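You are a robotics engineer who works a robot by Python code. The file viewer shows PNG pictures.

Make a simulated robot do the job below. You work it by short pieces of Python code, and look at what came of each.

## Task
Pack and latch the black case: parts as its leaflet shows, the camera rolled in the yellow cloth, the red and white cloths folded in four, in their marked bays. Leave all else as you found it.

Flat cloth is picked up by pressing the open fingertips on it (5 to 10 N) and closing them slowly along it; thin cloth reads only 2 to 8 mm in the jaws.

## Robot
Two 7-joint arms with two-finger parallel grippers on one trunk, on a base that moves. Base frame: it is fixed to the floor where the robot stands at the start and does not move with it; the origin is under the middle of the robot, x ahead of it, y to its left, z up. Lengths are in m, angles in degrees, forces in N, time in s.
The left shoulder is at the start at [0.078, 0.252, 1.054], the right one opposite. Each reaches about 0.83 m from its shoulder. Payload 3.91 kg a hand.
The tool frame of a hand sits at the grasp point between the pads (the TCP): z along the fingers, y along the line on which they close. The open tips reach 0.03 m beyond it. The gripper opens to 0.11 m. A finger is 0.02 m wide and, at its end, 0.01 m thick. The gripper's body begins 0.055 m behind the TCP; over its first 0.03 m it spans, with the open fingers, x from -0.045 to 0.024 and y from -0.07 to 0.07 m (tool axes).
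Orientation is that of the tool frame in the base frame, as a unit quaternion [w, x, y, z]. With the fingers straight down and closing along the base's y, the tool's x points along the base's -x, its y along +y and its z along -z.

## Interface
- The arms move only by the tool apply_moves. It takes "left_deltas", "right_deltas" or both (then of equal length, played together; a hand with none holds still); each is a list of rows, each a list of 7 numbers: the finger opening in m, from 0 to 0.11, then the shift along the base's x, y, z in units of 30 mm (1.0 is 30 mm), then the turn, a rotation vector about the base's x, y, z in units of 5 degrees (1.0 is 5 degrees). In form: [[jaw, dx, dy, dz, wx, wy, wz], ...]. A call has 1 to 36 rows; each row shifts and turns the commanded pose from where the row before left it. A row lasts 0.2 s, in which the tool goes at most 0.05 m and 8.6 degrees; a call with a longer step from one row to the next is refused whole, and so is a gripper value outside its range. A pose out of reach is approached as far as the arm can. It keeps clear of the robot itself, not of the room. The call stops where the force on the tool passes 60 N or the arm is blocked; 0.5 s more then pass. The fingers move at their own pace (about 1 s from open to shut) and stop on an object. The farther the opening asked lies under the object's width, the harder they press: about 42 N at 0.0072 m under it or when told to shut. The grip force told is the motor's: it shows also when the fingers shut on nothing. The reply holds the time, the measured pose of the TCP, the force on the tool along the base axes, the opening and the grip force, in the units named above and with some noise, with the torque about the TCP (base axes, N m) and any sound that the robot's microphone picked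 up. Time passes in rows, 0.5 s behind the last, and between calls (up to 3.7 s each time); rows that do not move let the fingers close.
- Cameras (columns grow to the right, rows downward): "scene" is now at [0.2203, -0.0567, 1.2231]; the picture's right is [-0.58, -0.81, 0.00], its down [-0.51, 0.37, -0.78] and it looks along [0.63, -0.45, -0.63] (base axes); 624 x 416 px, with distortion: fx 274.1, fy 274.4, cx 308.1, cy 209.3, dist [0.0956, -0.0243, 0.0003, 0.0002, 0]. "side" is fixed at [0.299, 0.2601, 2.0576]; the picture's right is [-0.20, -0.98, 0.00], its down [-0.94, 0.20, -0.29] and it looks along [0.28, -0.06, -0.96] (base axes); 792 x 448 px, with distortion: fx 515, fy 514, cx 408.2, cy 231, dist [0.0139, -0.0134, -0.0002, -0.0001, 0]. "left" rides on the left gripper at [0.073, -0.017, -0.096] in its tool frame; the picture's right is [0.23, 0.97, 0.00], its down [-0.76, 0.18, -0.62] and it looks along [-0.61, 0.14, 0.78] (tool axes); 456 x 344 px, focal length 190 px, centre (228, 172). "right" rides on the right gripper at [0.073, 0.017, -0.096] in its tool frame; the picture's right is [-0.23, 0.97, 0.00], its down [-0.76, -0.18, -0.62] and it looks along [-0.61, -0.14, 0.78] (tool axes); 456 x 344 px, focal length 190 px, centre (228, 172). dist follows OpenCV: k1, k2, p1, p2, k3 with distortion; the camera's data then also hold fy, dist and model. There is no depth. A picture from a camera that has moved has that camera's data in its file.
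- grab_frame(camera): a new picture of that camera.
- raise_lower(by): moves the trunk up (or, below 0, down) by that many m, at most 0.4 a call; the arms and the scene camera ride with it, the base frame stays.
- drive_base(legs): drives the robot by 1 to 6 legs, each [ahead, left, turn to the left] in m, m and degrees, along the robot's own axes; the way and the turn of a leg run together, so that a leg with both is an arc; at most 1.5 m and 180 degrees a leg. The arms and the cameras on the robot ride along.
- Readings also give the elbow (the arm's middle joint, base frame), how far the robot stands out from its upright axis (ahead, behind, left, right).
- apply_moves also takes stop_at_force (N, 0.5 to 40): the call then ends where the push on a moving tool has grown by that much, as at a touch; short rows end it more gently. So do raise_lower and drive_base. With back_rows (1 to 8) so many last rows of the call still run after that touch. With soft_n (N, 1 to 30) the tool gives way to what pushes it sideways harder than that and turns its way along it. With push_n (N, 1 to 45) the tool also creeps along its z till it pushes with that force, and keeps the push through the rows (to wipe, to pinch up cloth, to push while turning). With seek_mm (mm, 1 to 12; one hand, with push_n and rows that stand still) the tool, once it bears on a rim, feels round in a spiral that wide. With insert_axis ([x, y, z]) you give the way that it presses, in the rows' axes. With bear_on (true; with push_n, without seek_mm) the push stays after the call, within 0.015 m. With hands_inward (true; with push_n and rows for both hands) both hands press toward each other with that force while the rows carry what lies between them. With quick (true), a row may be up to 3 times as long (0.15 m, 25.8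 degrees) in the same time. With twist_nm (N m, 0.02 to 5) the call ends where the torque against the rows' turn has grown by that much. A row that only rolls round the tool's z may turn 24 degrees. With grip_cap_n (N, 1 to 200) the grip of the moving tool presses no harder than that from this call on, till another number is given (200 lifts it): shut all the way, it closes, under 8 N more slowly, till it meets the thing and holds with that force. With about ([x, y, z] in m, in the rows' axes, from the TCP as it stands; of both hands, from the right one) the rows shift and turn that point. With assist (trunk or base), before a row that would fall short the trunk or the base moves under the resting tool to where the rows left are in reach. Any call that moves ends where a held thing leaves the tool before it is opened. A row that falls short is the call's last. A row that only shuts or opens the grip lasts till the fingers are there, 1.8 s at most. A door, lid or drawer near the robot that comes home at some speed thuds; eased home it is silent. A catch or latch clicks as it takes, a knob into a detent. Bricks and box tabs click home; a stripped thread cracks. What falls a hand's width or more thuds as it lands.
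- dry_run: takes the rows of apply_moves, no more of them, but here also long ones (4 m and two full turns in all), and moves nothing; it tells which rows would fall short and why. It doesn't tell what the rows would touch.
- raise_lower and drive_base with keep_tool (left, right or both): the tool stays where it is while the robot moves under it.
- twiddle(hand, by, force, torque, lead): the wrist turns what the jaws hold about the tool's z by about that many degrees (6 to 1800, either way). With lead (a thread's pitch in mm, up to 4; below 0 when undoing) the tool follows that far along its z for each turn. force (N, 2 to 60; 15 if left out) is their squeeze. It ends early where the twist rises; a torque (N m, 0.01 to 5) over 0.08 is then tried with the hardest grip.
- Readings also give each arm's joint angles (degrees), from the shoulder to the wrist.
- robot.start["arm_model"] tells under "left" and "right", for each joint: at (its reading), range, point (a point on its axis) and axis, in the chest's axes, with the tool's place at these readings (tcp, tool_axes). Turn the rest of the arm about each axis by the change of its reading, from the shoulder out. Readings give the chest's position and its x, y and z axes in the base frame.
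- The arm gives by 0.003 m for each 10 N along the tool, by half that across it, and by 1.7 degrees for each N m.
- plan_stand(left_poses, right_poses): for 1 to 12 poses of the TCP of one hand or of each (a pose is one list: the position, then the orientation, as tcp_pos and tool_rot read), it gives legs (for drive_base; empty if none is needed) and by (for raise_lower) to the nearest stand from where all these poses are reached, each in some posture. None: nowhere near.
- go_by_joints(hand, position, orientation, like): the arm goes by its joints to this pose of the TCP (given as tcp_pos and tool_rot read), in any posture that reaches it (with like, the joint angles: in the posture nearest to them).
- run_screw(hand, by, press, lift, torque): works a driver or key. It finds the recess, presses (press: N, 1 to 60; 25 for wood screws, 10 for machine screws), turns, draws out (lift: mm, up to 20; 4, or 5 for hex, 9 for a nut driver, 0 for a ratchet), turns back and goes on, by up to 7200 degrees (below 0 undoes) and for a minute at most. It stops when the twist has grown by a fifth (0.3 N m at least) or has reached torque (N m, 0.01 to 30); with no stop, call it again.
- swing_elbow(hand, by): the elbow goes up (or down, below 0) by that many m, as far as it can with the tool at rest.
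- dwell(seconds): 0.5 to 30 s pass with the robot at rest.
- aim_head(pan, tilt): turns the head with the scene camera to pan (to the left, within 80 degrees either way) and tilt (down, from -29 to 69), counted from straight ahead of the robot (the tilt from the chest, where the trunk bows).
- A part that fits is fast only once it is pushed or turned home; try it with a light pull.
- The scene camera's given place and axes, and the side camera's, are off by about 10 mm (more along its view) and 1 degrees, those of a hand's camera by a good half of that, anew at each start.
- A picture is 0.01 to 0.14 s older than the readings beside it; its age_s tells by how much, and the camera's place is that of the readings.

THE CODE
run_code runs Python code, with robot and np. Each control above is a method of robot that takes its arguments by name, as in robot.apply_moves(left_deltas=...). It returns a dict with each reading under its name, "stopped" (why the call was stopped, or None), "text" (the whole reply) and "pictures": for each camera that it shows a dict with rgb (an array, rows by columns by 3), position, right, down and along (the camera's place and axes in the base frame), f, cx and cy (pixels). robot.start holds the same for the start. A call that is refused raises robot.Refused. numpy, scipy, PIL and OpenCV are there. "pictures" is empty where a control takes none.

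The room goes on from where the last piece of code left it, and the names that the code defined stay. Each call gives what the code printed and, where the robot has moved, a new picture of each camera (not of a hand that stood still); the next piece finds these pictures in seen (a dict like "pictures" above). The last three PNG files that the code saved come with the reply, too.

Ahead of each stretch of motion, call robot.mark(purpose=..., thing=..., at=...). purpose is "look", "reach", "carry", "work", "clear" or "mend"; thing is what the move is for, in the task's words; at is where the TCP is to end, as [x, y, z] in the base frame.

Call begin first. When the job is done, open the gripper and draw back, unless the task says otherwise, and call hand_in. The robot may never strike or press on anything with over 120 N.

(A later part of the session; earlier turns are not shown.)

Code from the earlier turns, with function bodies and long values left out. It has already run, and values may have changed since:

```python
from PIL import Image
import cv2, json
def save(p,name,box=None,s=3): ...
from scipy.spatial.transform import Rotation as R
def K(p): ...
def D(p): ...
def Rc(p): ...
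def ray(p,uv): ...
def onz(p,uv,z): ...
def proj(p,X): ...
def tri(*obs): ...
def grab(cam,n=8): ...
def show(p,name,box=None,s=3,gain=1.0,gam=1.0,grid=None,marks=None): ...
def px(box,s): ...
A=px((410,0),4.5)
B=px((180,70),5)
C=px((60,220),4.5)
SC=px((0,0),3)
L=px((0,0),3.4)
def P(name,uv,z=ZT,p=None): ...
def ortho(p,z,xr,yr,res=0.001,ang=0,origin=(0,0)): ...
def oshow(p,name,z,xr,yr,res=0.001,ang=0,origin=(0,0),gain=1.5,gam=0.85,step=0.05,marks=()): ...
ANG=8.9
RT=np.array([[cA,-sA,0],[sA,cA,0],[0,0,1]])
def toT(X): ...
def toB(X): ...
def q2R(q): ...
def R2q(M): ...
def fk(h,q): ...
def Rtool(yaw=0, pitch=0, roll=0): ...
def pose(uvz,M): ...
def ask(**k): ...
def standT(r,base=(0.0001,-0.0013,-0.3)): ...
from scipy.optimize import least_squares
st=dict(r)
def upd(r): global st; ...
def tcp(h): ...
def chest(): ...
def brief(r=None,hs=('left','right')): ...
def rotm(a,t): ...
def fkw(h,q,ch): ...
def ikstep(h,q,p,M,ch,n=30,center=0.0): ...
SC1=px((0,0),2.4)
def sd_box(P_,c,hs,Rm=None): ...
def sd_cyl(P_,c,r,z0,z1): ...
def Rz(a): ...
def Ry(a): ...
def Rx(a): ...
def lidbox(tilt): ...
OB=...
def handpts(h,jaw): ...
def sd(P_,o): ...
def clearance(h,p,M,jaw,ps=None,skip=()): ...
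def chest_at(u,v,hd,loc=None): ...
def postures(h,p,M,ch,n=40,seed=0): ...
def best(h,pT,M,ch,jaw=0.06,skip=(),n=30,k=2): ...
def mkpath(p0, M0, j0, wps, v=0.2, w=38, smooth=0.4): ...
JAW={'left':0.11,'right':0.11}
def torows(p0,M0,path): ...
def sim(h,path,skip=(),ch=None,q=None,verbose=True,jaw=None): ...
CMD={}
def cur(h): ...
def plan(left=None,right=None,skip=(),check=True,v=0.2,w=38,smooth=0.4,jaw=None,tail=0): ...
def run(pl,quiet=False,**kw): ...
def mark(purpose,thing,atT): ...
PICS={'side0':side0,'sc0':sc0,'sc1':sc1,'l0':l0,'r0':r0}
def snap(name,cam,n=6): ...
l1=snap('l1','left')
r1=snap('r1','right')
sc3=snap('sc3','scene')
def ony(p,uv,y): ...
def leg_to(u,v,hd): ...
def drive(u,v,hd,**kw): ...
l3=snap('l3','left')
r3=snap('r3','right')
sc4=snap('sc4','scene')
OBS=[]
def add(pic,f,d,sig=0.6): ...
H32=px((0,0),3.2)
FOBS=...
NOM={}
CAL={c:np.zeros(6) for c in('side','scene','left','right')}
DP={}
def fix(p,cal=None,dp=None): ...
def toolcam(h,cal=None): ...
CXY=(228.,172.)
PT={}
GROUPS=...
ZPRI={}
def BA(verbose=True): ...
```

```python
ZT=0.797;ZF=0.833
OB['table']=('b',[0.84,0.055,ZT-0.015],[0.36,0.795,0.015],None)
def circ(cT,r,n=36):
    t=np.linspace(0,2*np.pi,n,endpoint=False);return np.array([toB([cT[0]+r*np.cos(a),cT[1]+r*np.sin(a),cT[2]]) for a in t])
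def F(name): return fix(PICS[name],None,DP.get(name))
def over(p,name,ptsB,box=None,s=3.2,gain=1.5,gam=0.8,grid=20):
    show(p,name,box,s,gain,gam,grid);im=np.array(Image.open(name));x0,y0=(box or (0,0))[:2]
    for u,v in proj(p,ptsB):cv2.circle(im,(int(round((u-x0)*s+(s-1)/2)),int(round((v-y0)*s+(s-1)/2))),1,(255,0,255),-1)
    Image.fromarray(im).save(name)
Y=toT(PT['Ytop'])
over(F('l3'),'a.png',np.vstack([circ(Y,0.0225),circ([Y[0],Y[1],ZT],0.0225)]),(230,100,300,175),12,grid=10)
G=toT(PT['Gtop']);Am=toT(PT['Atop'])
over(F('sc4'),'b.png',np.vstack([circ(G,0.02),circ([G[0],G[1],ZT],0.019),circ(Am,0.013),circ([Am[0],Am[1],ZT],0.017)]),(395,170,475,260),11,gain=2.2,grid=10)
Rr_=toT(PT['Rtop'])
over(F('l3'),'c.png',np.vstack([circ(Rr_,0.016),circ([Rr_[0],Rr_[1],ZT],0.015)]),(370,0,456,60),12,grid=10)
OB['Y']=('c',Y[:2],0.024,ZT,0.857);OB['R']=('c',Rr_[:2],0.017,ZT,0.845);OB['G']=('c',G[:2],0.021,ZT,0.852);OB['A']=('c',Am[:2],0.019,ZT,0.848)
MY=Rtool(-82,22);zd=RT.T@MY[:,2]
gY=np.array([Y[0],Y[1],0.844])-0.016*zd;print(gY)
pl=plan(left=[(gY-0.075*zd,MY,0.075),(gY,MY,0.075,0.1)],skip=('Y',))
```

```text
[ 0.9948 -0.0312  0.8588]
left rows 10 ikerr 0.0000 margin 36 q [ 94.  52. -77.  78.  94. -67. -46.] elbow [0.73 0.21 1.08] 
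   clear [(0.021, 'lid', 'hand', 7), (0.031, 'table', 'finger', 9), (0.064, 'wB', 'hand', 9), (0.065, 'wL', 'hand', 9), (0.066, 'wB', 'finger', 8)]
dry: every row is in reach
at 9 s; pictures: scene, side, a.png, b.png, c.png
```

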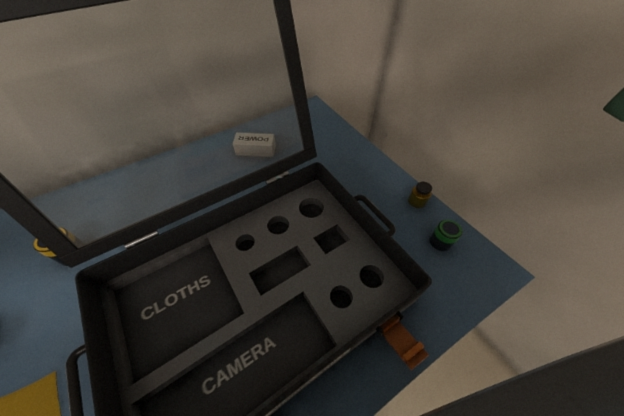

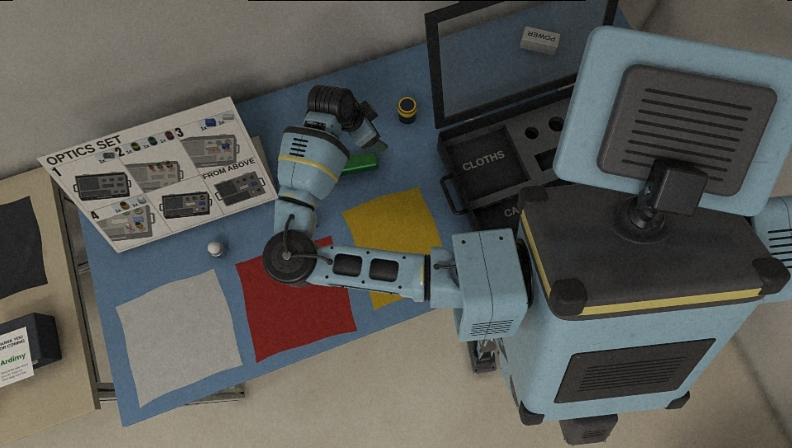

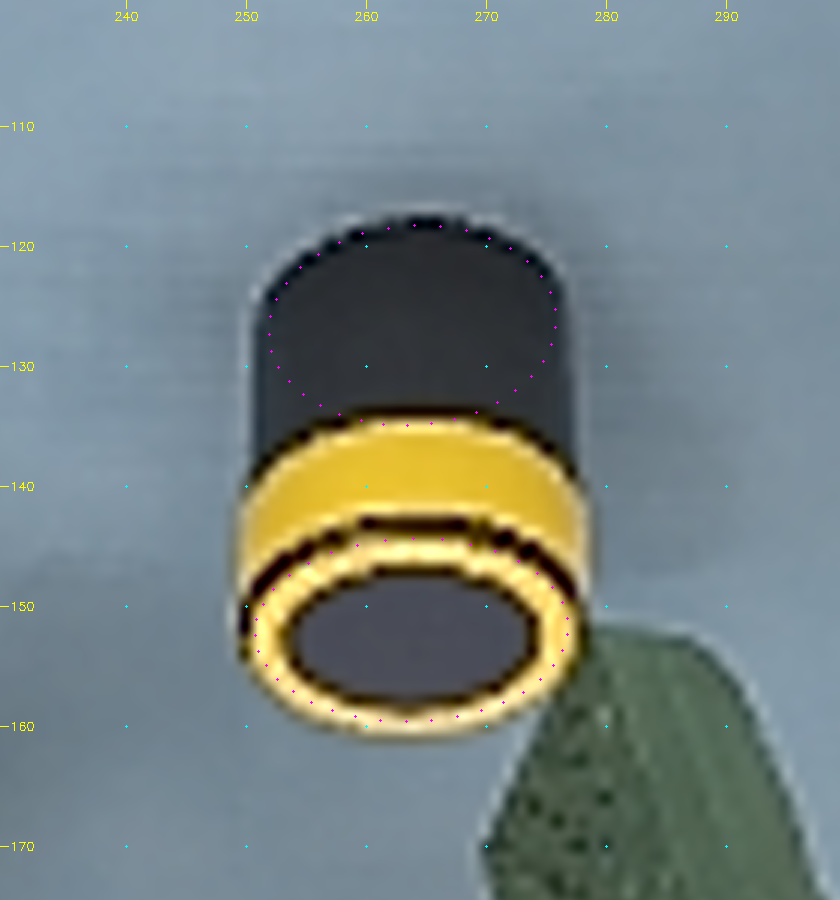

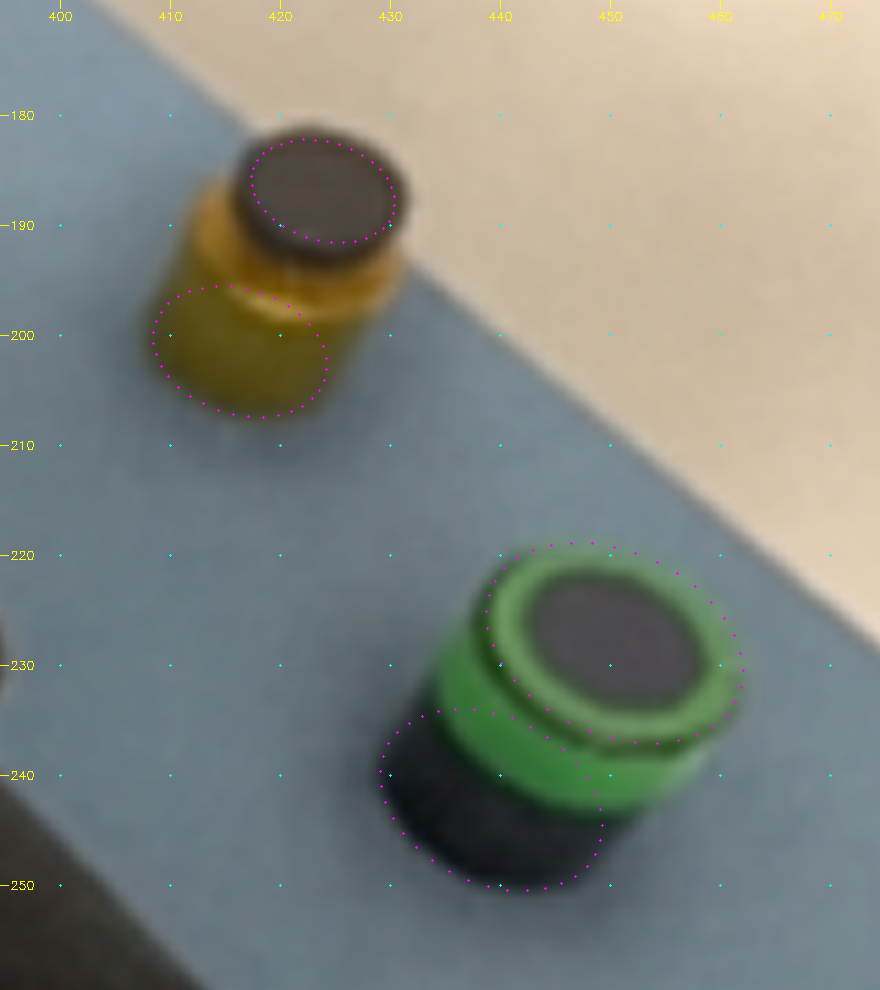

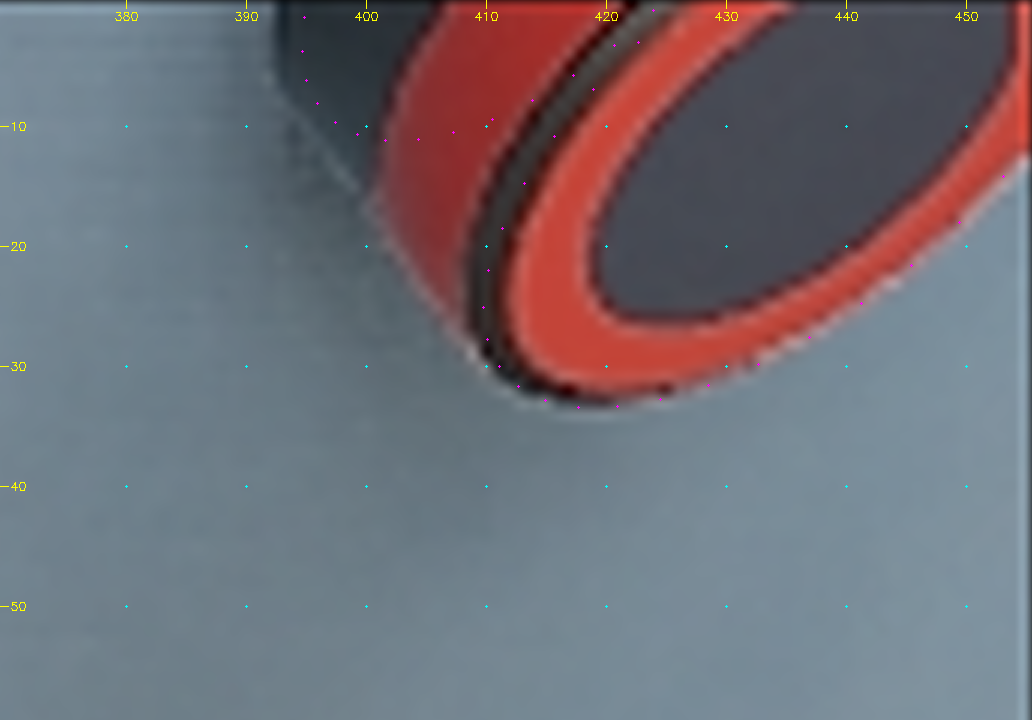

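```python
gY2=gY+np.array([0.001,-0.0015,0])
pl=plan(left=[(gY2-0.075*zd,MY,0.075),(gY2,MY,0.075,0.1)],skip=('Y',),check=False)
mark('reach','yellow lens',gY2)
r=run(pl,stop_at_force=None) if False else run(pl)
l4=snap('l4','left')
over(F('l4'),'a.png',np.vstack([circ(Y,0.0225),circ([Y[0],Y[1],ZT],0.024)]),(100,40,360,260),5,grid=10)
```

```text
t 11.5 stopped: None
  left T [ 0.9961 -0.0335  0.8586] z [ 0.0515 -0.371  -0.9272] y [ 0.9901  0.1404 -0.0012] F [-0.1512  0.3273  0.2   ] open 0.076 grip 0.1 
     q [94.0, 51.4, -77.2, 77.3, 93.8, -67.5, -46.0] elbowT [0.7333 0.2101 1.0769]
  baseT [ 0.3379 -0.1991] -14.5 chestT [ 0.3804 -0.208   1.162 ] head [-18.6, 53.2]
  >> left joints allow a turn about the tool's z of: [120.0, -220.0]
at 12 s; pictures: scene, left, side, a.png
```

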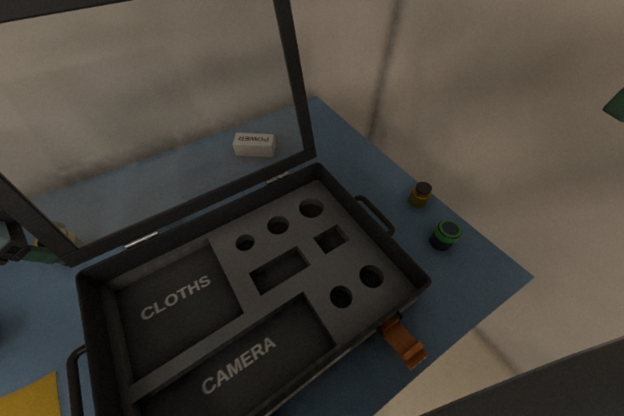

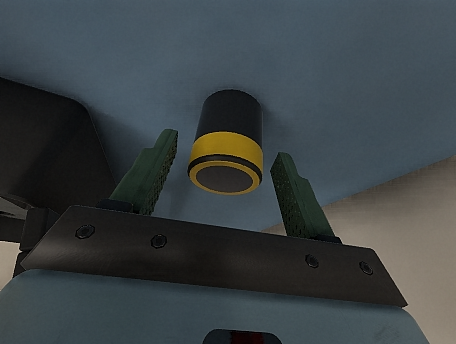

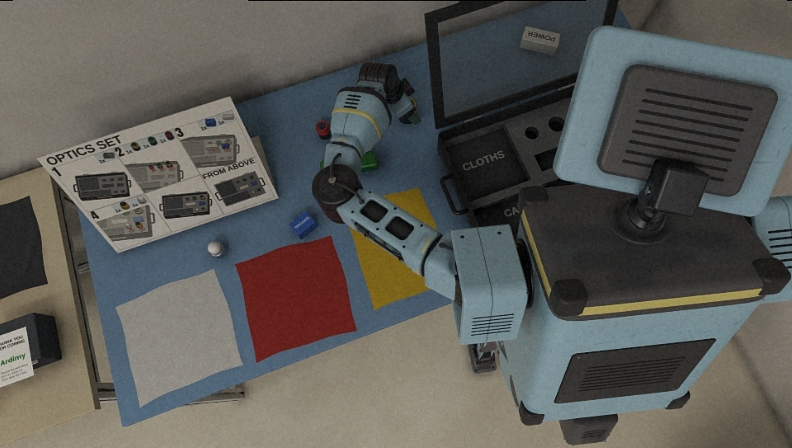

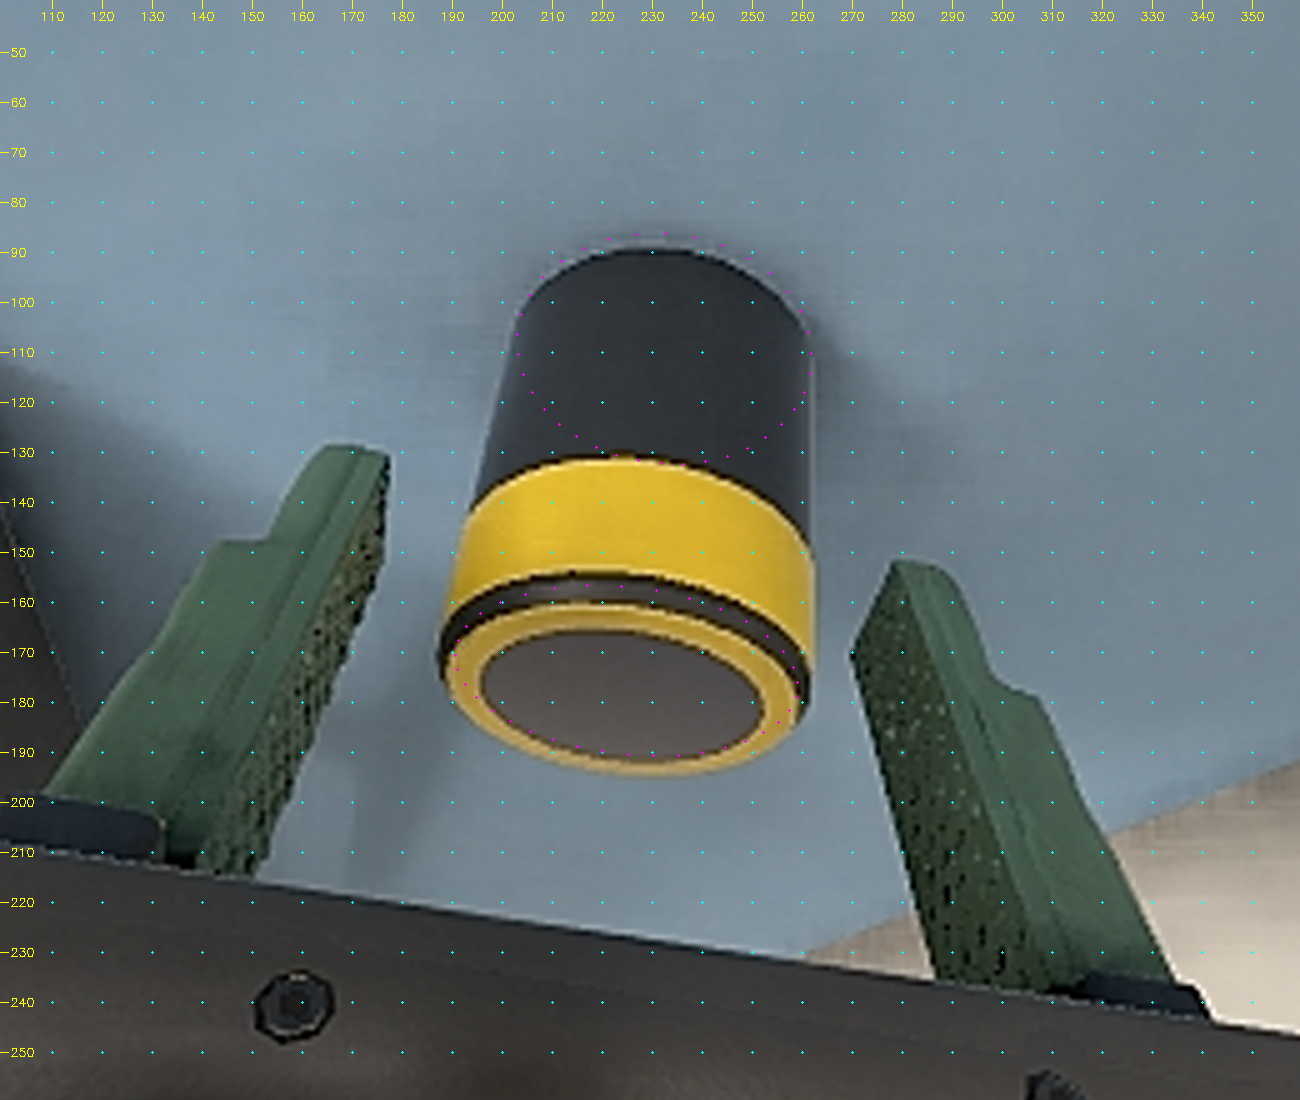

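```python
def grip(h,to=0.0,cap=None,n=1,**kw):
    if cap is not None:kw['grip_cap_n']=cap
    r=upd(robot.apply_moves(**{h+'_deltas':[[to,0,0,0,0,0,0]]*n},**kw));JAW[h]=to;brief(r,(h,));return r
r=grip('left',0.0,20)
l5=snap('l5','left')
over(F('l5'),'a.png',np.vstack([circ(Y,0.0225),circ([Y[0],Y[1],ZT],0.024)]),(150,60,310,220),7,grid=10)
hY=toT(PT['hY'])
for yaw in(-30,-40,-50):
    M=Rtool(yaw,22);zd=RT.T@M[:,2];pT=np.array([hY[0],hY[1],0.858])-0.016*zd
    print(yaw);best('left',pT,M,chest(),jaw=0.056,skip=('Y',),n=20)
```

```text
t 13.6 stopped: None
  left T [ 0.9953 -0.033   0.8586] z [ 0.0543 -0.371  -0.927 ] y [0.99   0.1409 0.0016] F [-0.8737  0.238  -0.4   ] open 0.0496 grip 21.1 
     q [93.9, 51.6, -77.1, 77.7, 93.7, -67.4, -45.9] elbowT [0.7335 0.2111 1.077 ]
  baseT [ 0.3379 -0.1991] -14.5 chestT [ 0.3803 -0.2079  1.162 ] head [-18.6, 53.2]
  >> left joints allow a turn about the tool's z of: [120.0, -220.0]
-30
    [ 98.  -8. -87.  72.  52. -80.  66.] [ 0.74 -0.12  1.06] [(0.009, 'foam', 'finger'), (0.015, 'wR', 'finger'), (0.026, 'hR', 'finger')] margin 15
    [ 97.  -8. -86.  72.  51. -81.  66.] [ 0.74 -0.12  1.06] [(0.009, 'foam', 'finger'), (0.015, 'wR', 'finger'), (0.026, 'hR', 'finger')] margin 15
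-40
    [100.  -6. -89.  74.  56. -76.  57.] [ 0.75 -0.11  1.07] [(0.009, 'foam', 'finger'), (0.018, 'wR', 'finger'), (0.026, 'wB', 'finger')] margin 17
    [ 99.  -6. -88.  74.  55. -76.  57.] [ 0.75 -0.11  1.06] [(0.009, 'foam', 'finger'), (0.018, 'wR', 'finger'), (0.026, 'wB', 'finger')] margin 17
-50
    [102.  -4. -92.  75.  62. -70.  48.] [ 0.76 -0.1   1.08] [(0.009, 'foam', 'finger'), (0.02, 'lid', 'hand'), (0.021, 'wR', 'finger')] margin 19
    [105.  -5. -96.  75.  65. -67.  49.] [ 0.76 -0.11  1.09] [(0.009, 'foam', 'finger'), (0.02, 'lid', 'hand'), (0.021, 'wR', 'finger')] margin 18
at 14 s; pictures: scene, left, side, a.png
```

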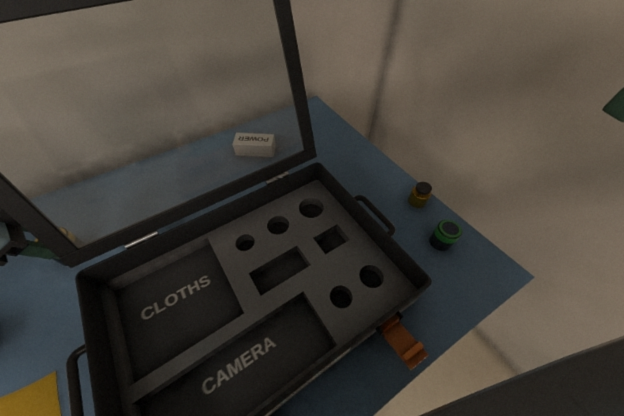

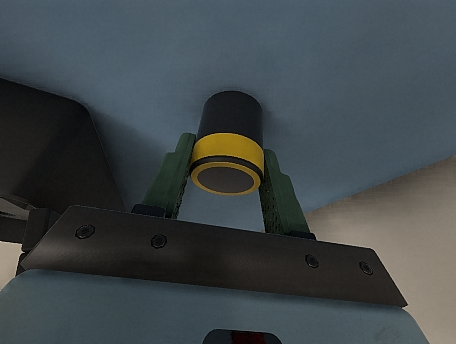

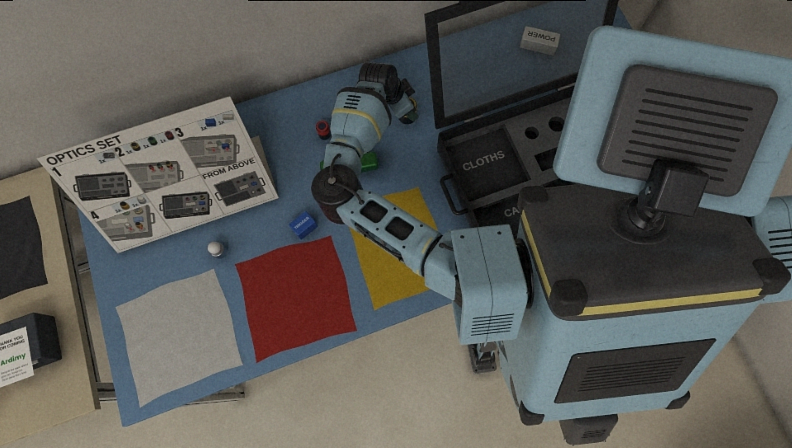

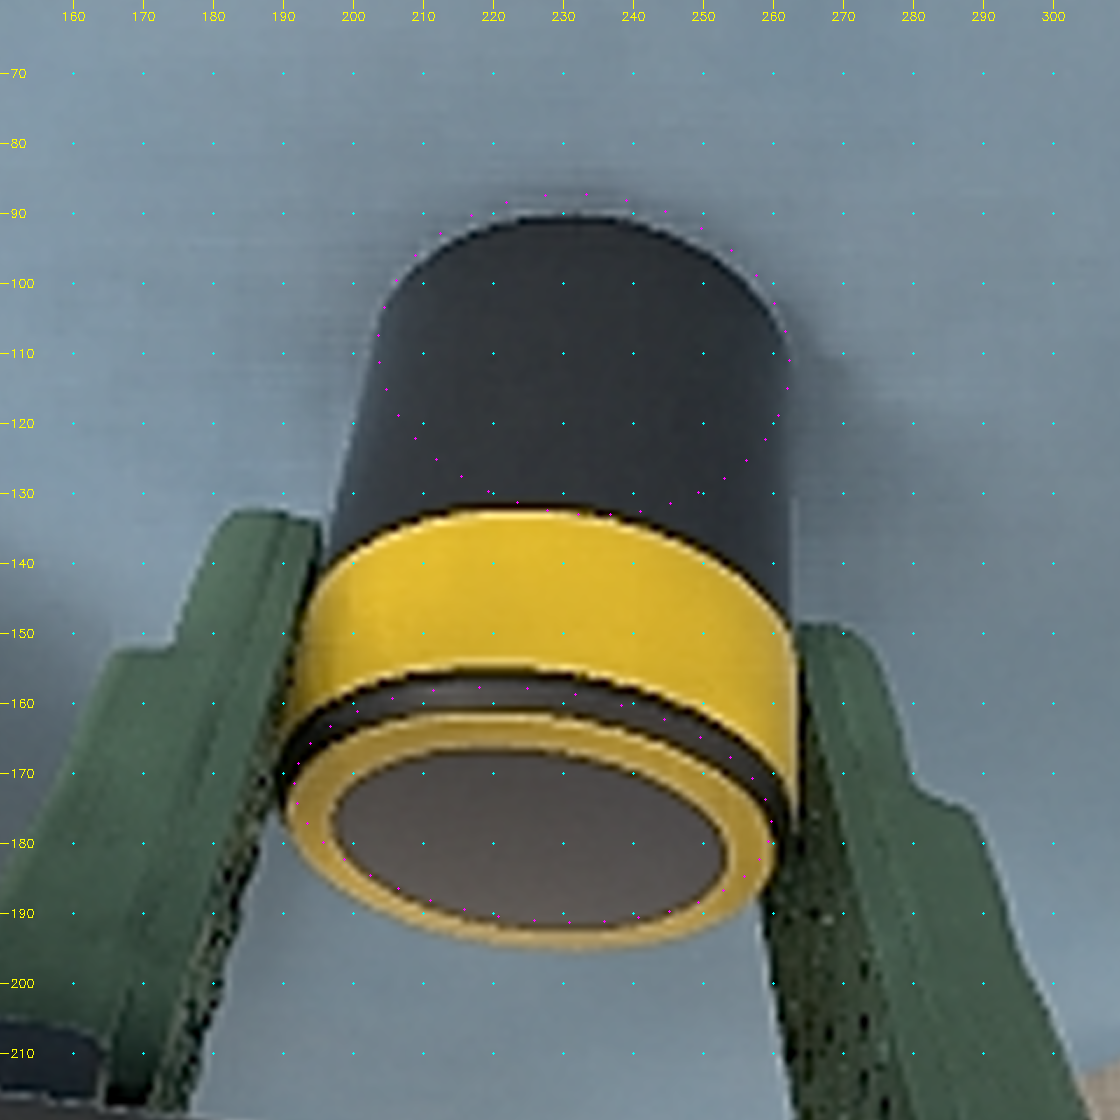

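```python
p,M=cur('left');HOLD={}
HOLD['left']=M.T@(toB([Y[0],Y[1]-0.0012,ZT+0.002])-p);print(HOLD['left'])
OB.pop('Y')
def tcp_for(h,XT,M): return toT(toB(XT)-M@HOLD[h])
MH=Rtool(-42,22)
tgt=tcp_for('left',[hY[0],hY[1],ZF+0.016],MH);print(tgt)
pl=plan(left=[([0.99,-0.015,0.91],None,0.0),([0.86,0.03,0.975],Rtool(-70,22),0),([0.765,-0.06,0.98],Rtool(-55,22),0),([0.785,-0.33,0.965],MH,0),(tgt+[0,0,0.03],MH,0),(tgt,MH,0,0.1)],jaw=0.05)
```

```text
[ 0.0173 -0.0009  0.0576]
[ 0.8106 -0.4654  0.9088]
left rows 23 ikerr 0.0000 margin 3 q [103.  -5. -87.  76.  60. -78.  55.] elbow [ 0.76 -0.11  1.09] 
   clear [(0.02, 'lid', 'hand', 0), (0.021, 'wR', 'finger', 22), (0.026, 'wB', 'finger', 22), (0.032, 'lid', 'finger', 21), (0.04, 'table', 'finger', 0)]
dry: every row is in reach
at 14 s; pictures: scene, side
```

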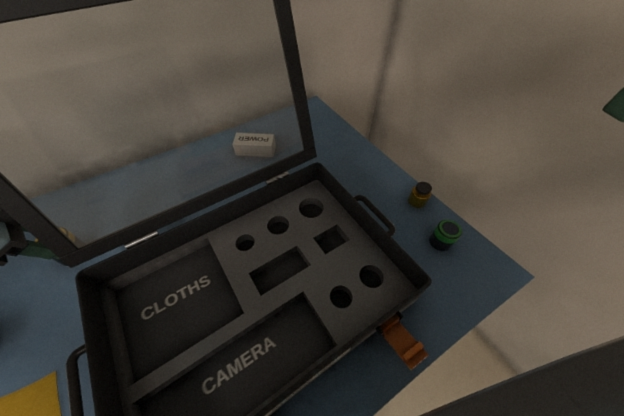

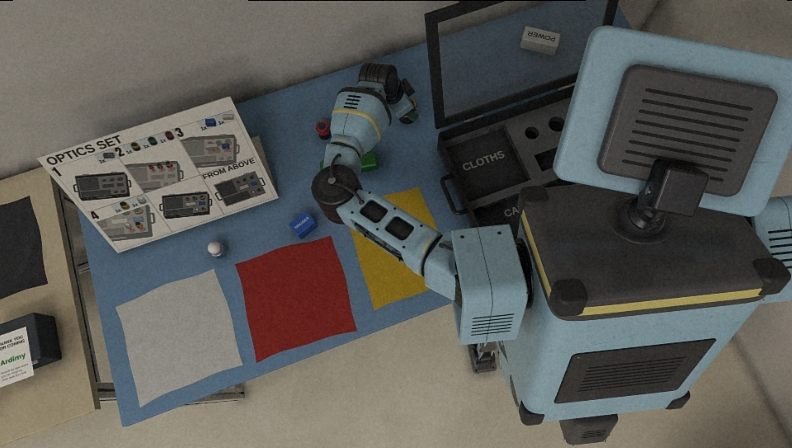

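```python
mark('carry','yellow lens',tgt-[0,0,0.037])
r=run(pl)
l6=snap('l6','left');sc5=snap('sc5','scene')
def foampts():
    L_=[circ(toT(PT[k]),r_) for k,r_ in(('hY',0.026),('hG',0.0222),('hR',0.0183),('hA',0.021),('hW',0.019))]
    for n in('trig','pow'):
        cs=[PT[n+s] for s in('FL','FR','NR','NL')]
        for i in range(4):L_.append(np.linspace(cs[i],cs[(i+1)%4],8))
    return np.vstack(L_)
def heldT(h):
    p,M=tcp(h);return toT(p+M@HOLD[h])
Lb=heldT('left');print(Lb)
over(F('l6'),'a.png',np.vstack([foampts(),circ(Lb,0.024),circ(Lb+[0,0,0.06],0.0228)]),(40,0,400,240),4,gain=2,grid=20)
over(F('sc5'),'b.png',np.vstack([foampts(),circ(Lb,0.024)]),(220,130,400,320),6,gain=2.5,grid=20)
```

```text
t 18.5 stopped: None
  left T [ 0.8104 -0.4659  0.9087] z [ 0.2836 -0.253  -0.925 ] y [0.6711 0.7414 0.003 ] F [ 0.244   0.2654 -2.1   ] open 0.0494 grip 21.0 
     q [102.1, -5.4, -85.8, 76.1, 57.8, -79.0, 54.8] elbowT [ 0.7562 -0.1093  1.0812]
  baseT [ 0.338 -0.199] -14.5 chestT [ 0.3806 -0.208   1.1615] head [-18.6, 53.2]
  >> left joints allow a turn about the tool's z of: [230.0, -140.0]
[ 0.8142 -0.4704  0.8489]
at 19 s; pictures: scene, left, side, a.png, b.png
```

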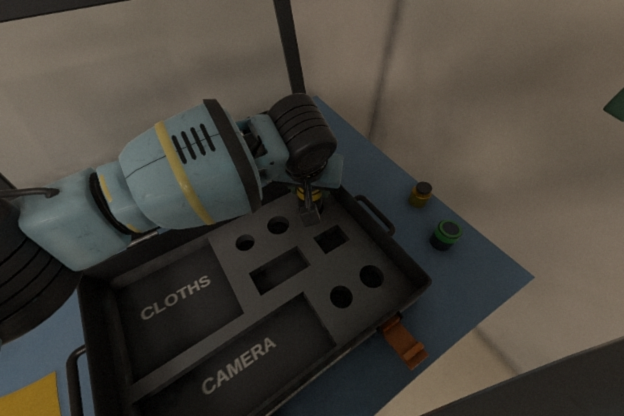

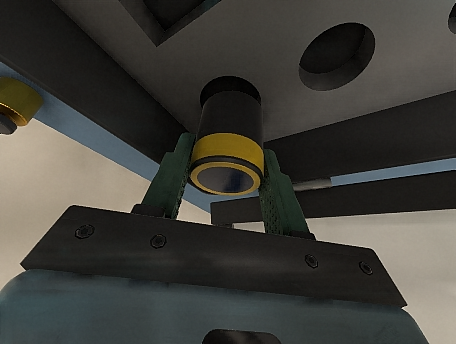

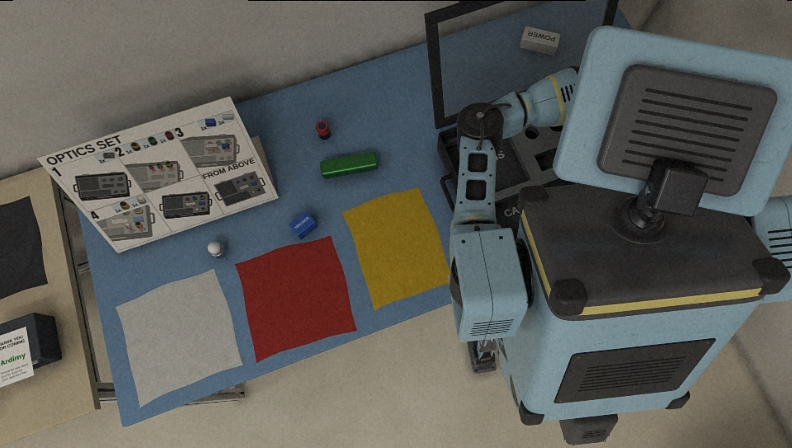

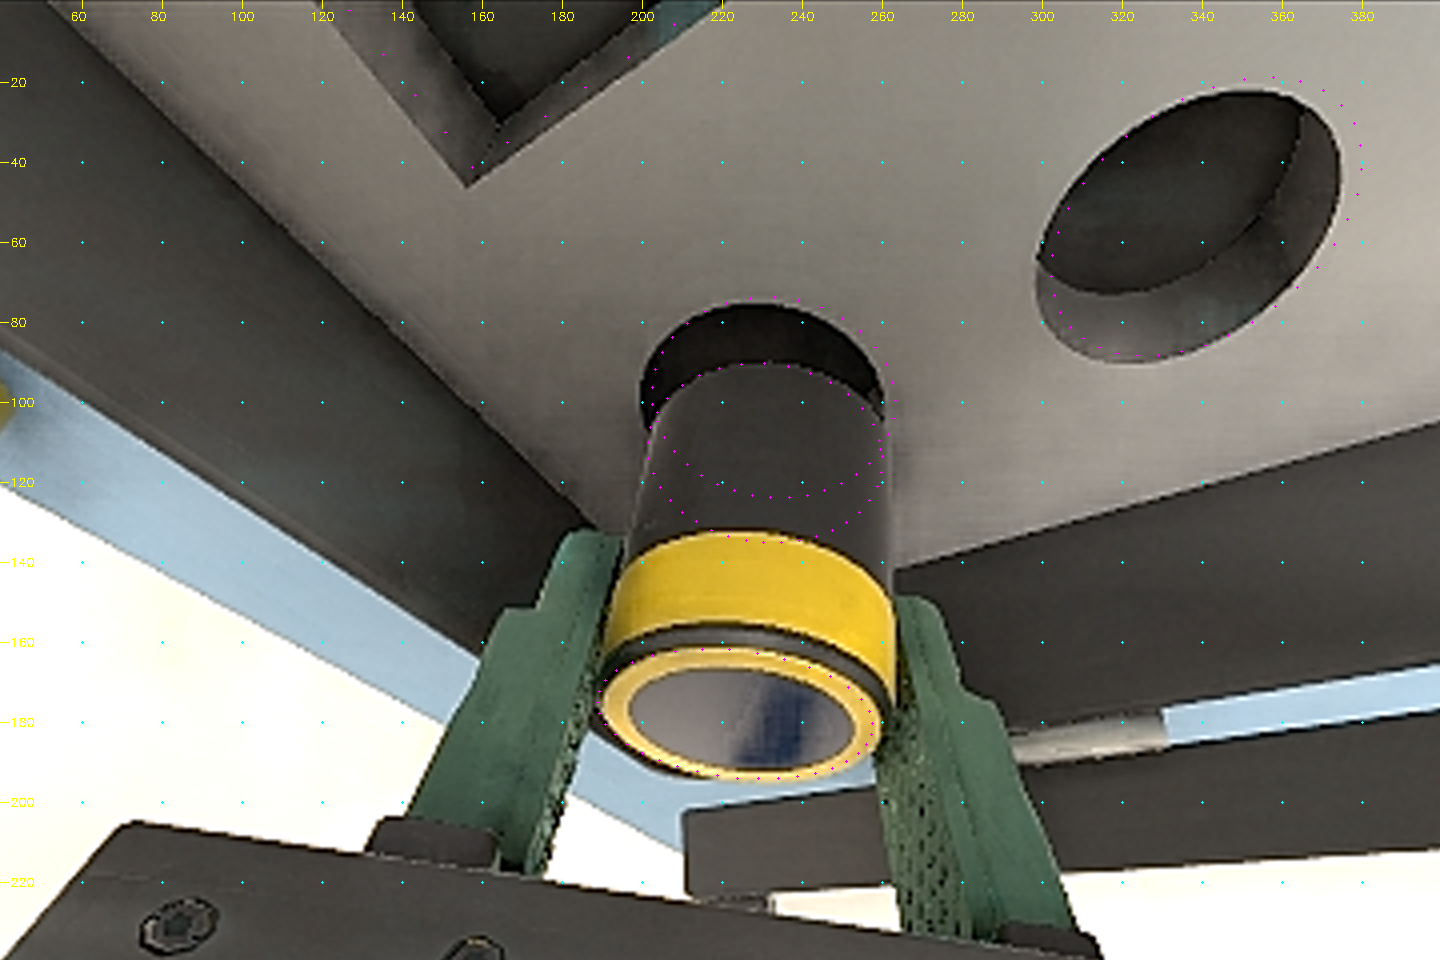

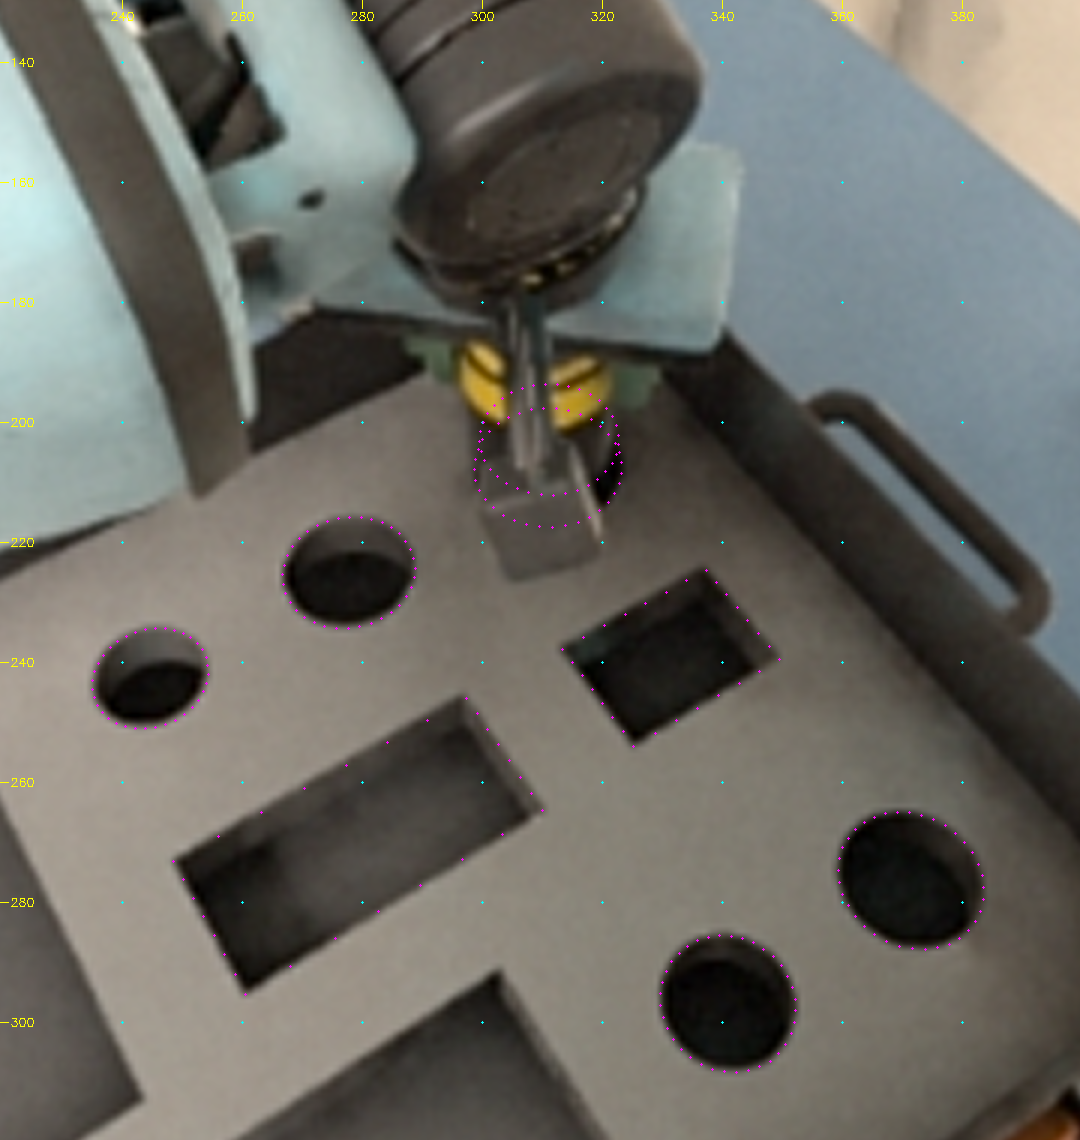

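```python
from scipy.ndimage import map_coordinates, gaussian_filter
def cc(cT,r,a0=0,a1=360,n=24):
    t=np.radians(np.linspace(a0,a1,n,endpoint=(a1-a0)<360));P_=np.array([toB([cT[0]+r*np.cos(a),cT[1]+r*np.sin(a),cT[2]]) for a in t]);T_=np.array([toB([-np.sin(a),np.cos(a),0]) for a in t]);return P_,T_
def ll(a,b,n=10):
    t=np.linspace(0.12,0.88,n)[:,None];a=np.array(a);b=np.array(b);return a+(b-a)*t,np.repeat([(b-a)/np.linalg.norm(b-a)],n,0)
def edgefit(p,curves,mask=None,wins=(6,3,2),prior=(0.004,0.004,0.004),d0=None,yaw=None,verbose=True):
    P_=np.vstack([c[0] for c in curves]);T_=np.vstack([c[1] for c in curves]);img=np.stack([gaussian_filter(np.sqrt(p['rgb'][...,c]+3),0.7) for c in range(3)],-1)
    d=np.zeros(4) if d0 is None else np.r_[d0,0][:4].astype(float);c0=P_.mean(0) if yaw is None else np.array(yaw)
    def mv(d):
        Rr=Rz(d[3]*1000) if yaw is not None else np.eye(3);return (P_-c0)@Rr.T+c0+toB(d[:3]),T_@Rr.T
    for w in wins:
        Q,TT=mv(d);uv=proj(p,Q);t=proj(p,Q+1e-4*TT)-uv;t/=np.linalg.norm(t,axis=1)[:,None];nn=np.c_[-t[:,1],t[:,0]]
        ok=(uv[:,0]>4)&(uv[:,1]>4)&(uv[:,0]<img.shape[1]-5)&(uv[:,1]<img.shape[0]-5)&((Q-p['position'])@p['along']>0.02)
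        if mask is not None:ok&=mask(uv)
        s=np.arange(-w-0.5,w+0.6,0.25);prof=0
        for k in(-1,0,1):
            S_=uv[:,None]+nn[:,None]*s[None,:,None]+k*t[:,None]
            prof=prof+np.stack([map_coordinates(img[...,c],[S_[...,1],S_[...,0]],order=1,mode='nearest') for c in range(3)],-1)/3
        g=np.linalg.norm(prof[:,4:]-prof[:,:-4],axis=2);i=g.argmax(1);ok&=(g.max(1)>0.12)&(i>0)&(i<g.shape[1]-1);tg=uv+nn*s[2:-2][i][:,None]
        f=lambda x:np.r_[(((proj(p,mv(x)[0])-tg)*nn).sum(1))[ok]/0.5,x[:3]/np.array(prior),x[3]/0.01]
        sol=least_squares(f,d,loss='cauchy',x_scale=0.001);d=sol.x
    e=f(d)[:-4]*0.5
    if verbose:print('edgefit d(mm)',(d[:3]*1000).round(1),'yaw %.1f'%(d[3]*1000),'n',ok.sum(),'med err %.2f'%np.median(np.abs(e)),'sd',(np.sqrt(np.diag(np.linalg.inv(sol.jac.T@sol.jac)))*1000).round(1))
    return d,mv(d)[0][ok]
HR={'hY':0.026,'hG':0.0222,'hR':0.0183,'hA':0.021,'hW':0.019}
def foamcurves(ex=()):
    L_=[cc(toT(PT[k]),r_,n=30) for k,r_ in HR.items() if k not in ex]
    for n in('trig','pow'):
        if n in ex:continue
        cs=[PT[n+s] for s in('FL','FR','NR','NL')];L_+=[ll(cs[i],cs[(i+1)%4]) for i in range(4)]
    return L_
def polymask(*polys):
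    def m(uv):
        ok=np.ones(len(uv),bool)
        for po in polys:ok&=np.array([cv2.pointPolygonTest(np.array(po,np.float32),(float(u),float(v)),False)<0 for u,v in uv])
        return ok
    return m
HANDL=[(0,260),(70,200),(130,198),(178,128),(290,145),(320,228),(456,240),(456,344),(0,344)]
p=F('l6')
d,q1=edgefit(p,foamcurves(),polymask(HANDL,[(196,140),(199,103),(212,89),(232,86),(252,91),(266,106),(268,150)]))
e,q2=edgefit(p,[cc(Lb,0.024,138-65,138+65),cc(Lb+[0,0,0.06],0.0228,n=30)],wins=(2,1.5))
over(p,'a.png',np.vstack([q1,q2]),(40,0,400,240),4,gain=2)
print('hole-lens',(hY+d[:3])-(Lb+e[:3]))
```

```text
edgefit d(mm) [-0.3 -2.8  1. ] yaw 0.0 n 52 med err 0.13 sd [ 0.1  0.1  0.2 10. ]
edgefit d(mm) [-0.3  1.6  0.6] yaw 0.0 n 49 med err 0.28 sd [ 0.3  0.2  0.3 10. ]
hole-lens [-0.0002 -0.0038 -0.0153]
at 19 s; pictures: a.png
```

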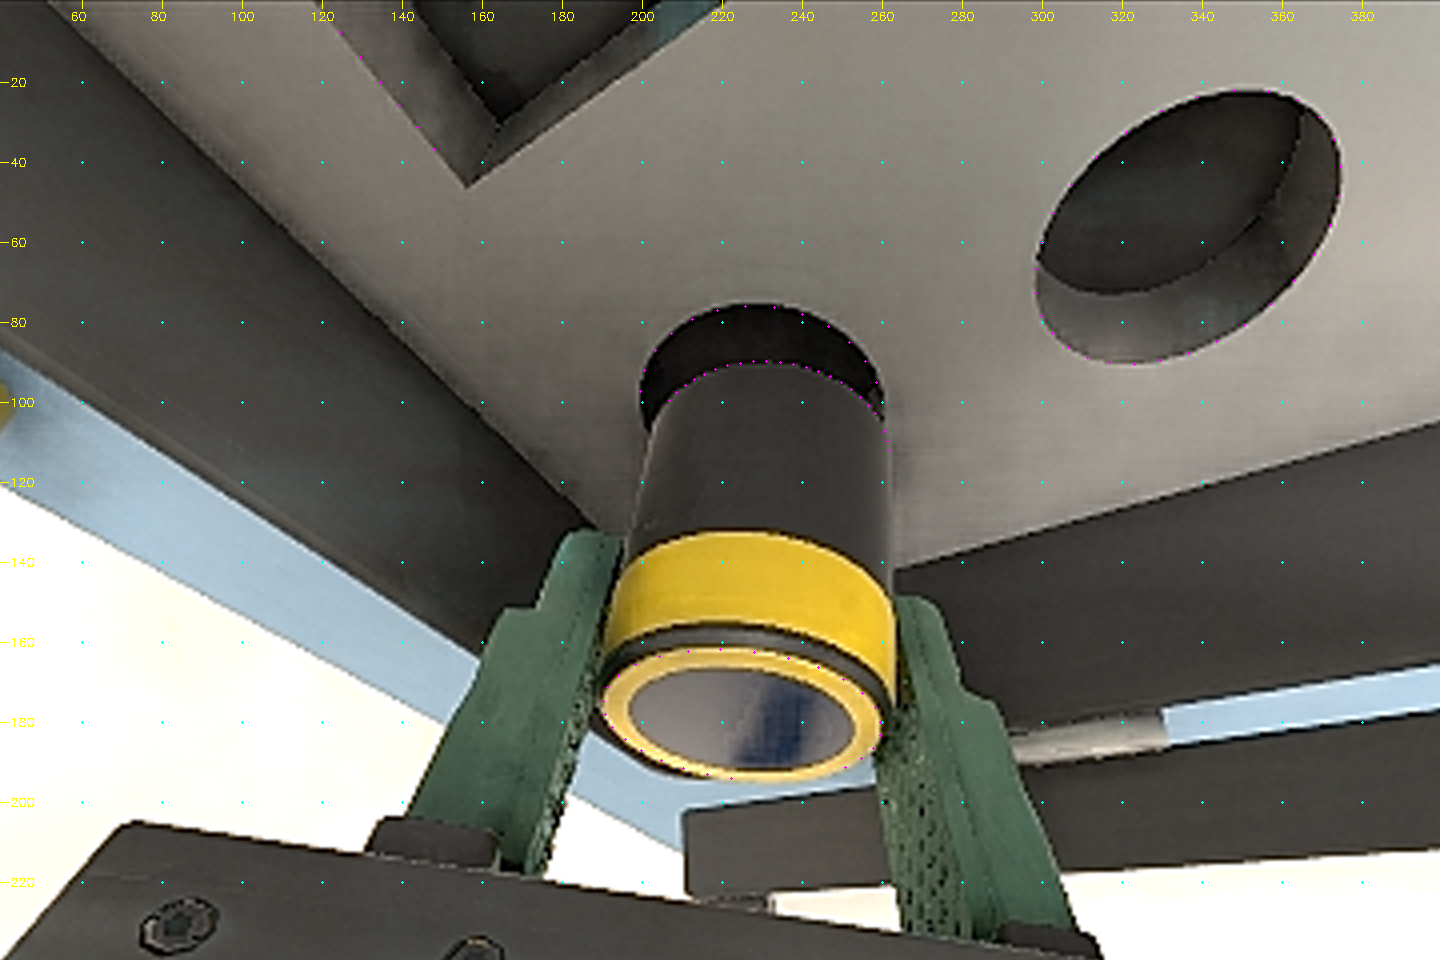

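```python
def here(h): return toT(cur(h)[0])
p0=here('left');dd=np.array([-0.0001,-0.0035,0])
pl=plan(left=[(p0+dd+[0,0,-0.006],None,0.0,0.025),(p0+dd+[0,0,-0.044],None,0.0,0.025)],check=False,smooth=0.2)
r=run(pl,stop_at_force=5)
print(heldT('left'))
l7=snap('l7','left',3);show(l7,'a.png',(100,40,360,260),4,gain=2,gam=0.8)
```

```text
t 21.1 stopped: stopped in row 10 (left hand): the force on the tool changed by as much as was asked; the commanded pose now lies on the row's line, as far along as the tool got
  left T [ 0.8095 -0.4692  0.8739] z [ 0.2836 -0.253  -0.925 ] y [0.6711 0.7414 0.003 ] F [-0.2964  0.0464 -1.9   ] open 0.0494 grip 20.4 
     q [99.2, -6.2, -88.3, 73.4, 55.7, -75.5, 54.7] elbowT [ 0.7496 -0.1134  1.065 ]
  baseT [ 0.338  -0.1991] -14.5 chestT [ 0.3803 -0.2079  1.1625] head [-18.6, 53.2]
  >> left joints allow a turn about the tool's z of: [230.0, -140.0]
  >> stopped in row 10 (left hand): the force on the tool changed by as much as was asked; the commanded pose now lies on the row's line, as far along as the tool got
[ 0.8133 -0.4737  0.8141]
at 21 s; pictures: scene, left, side, a.png
```

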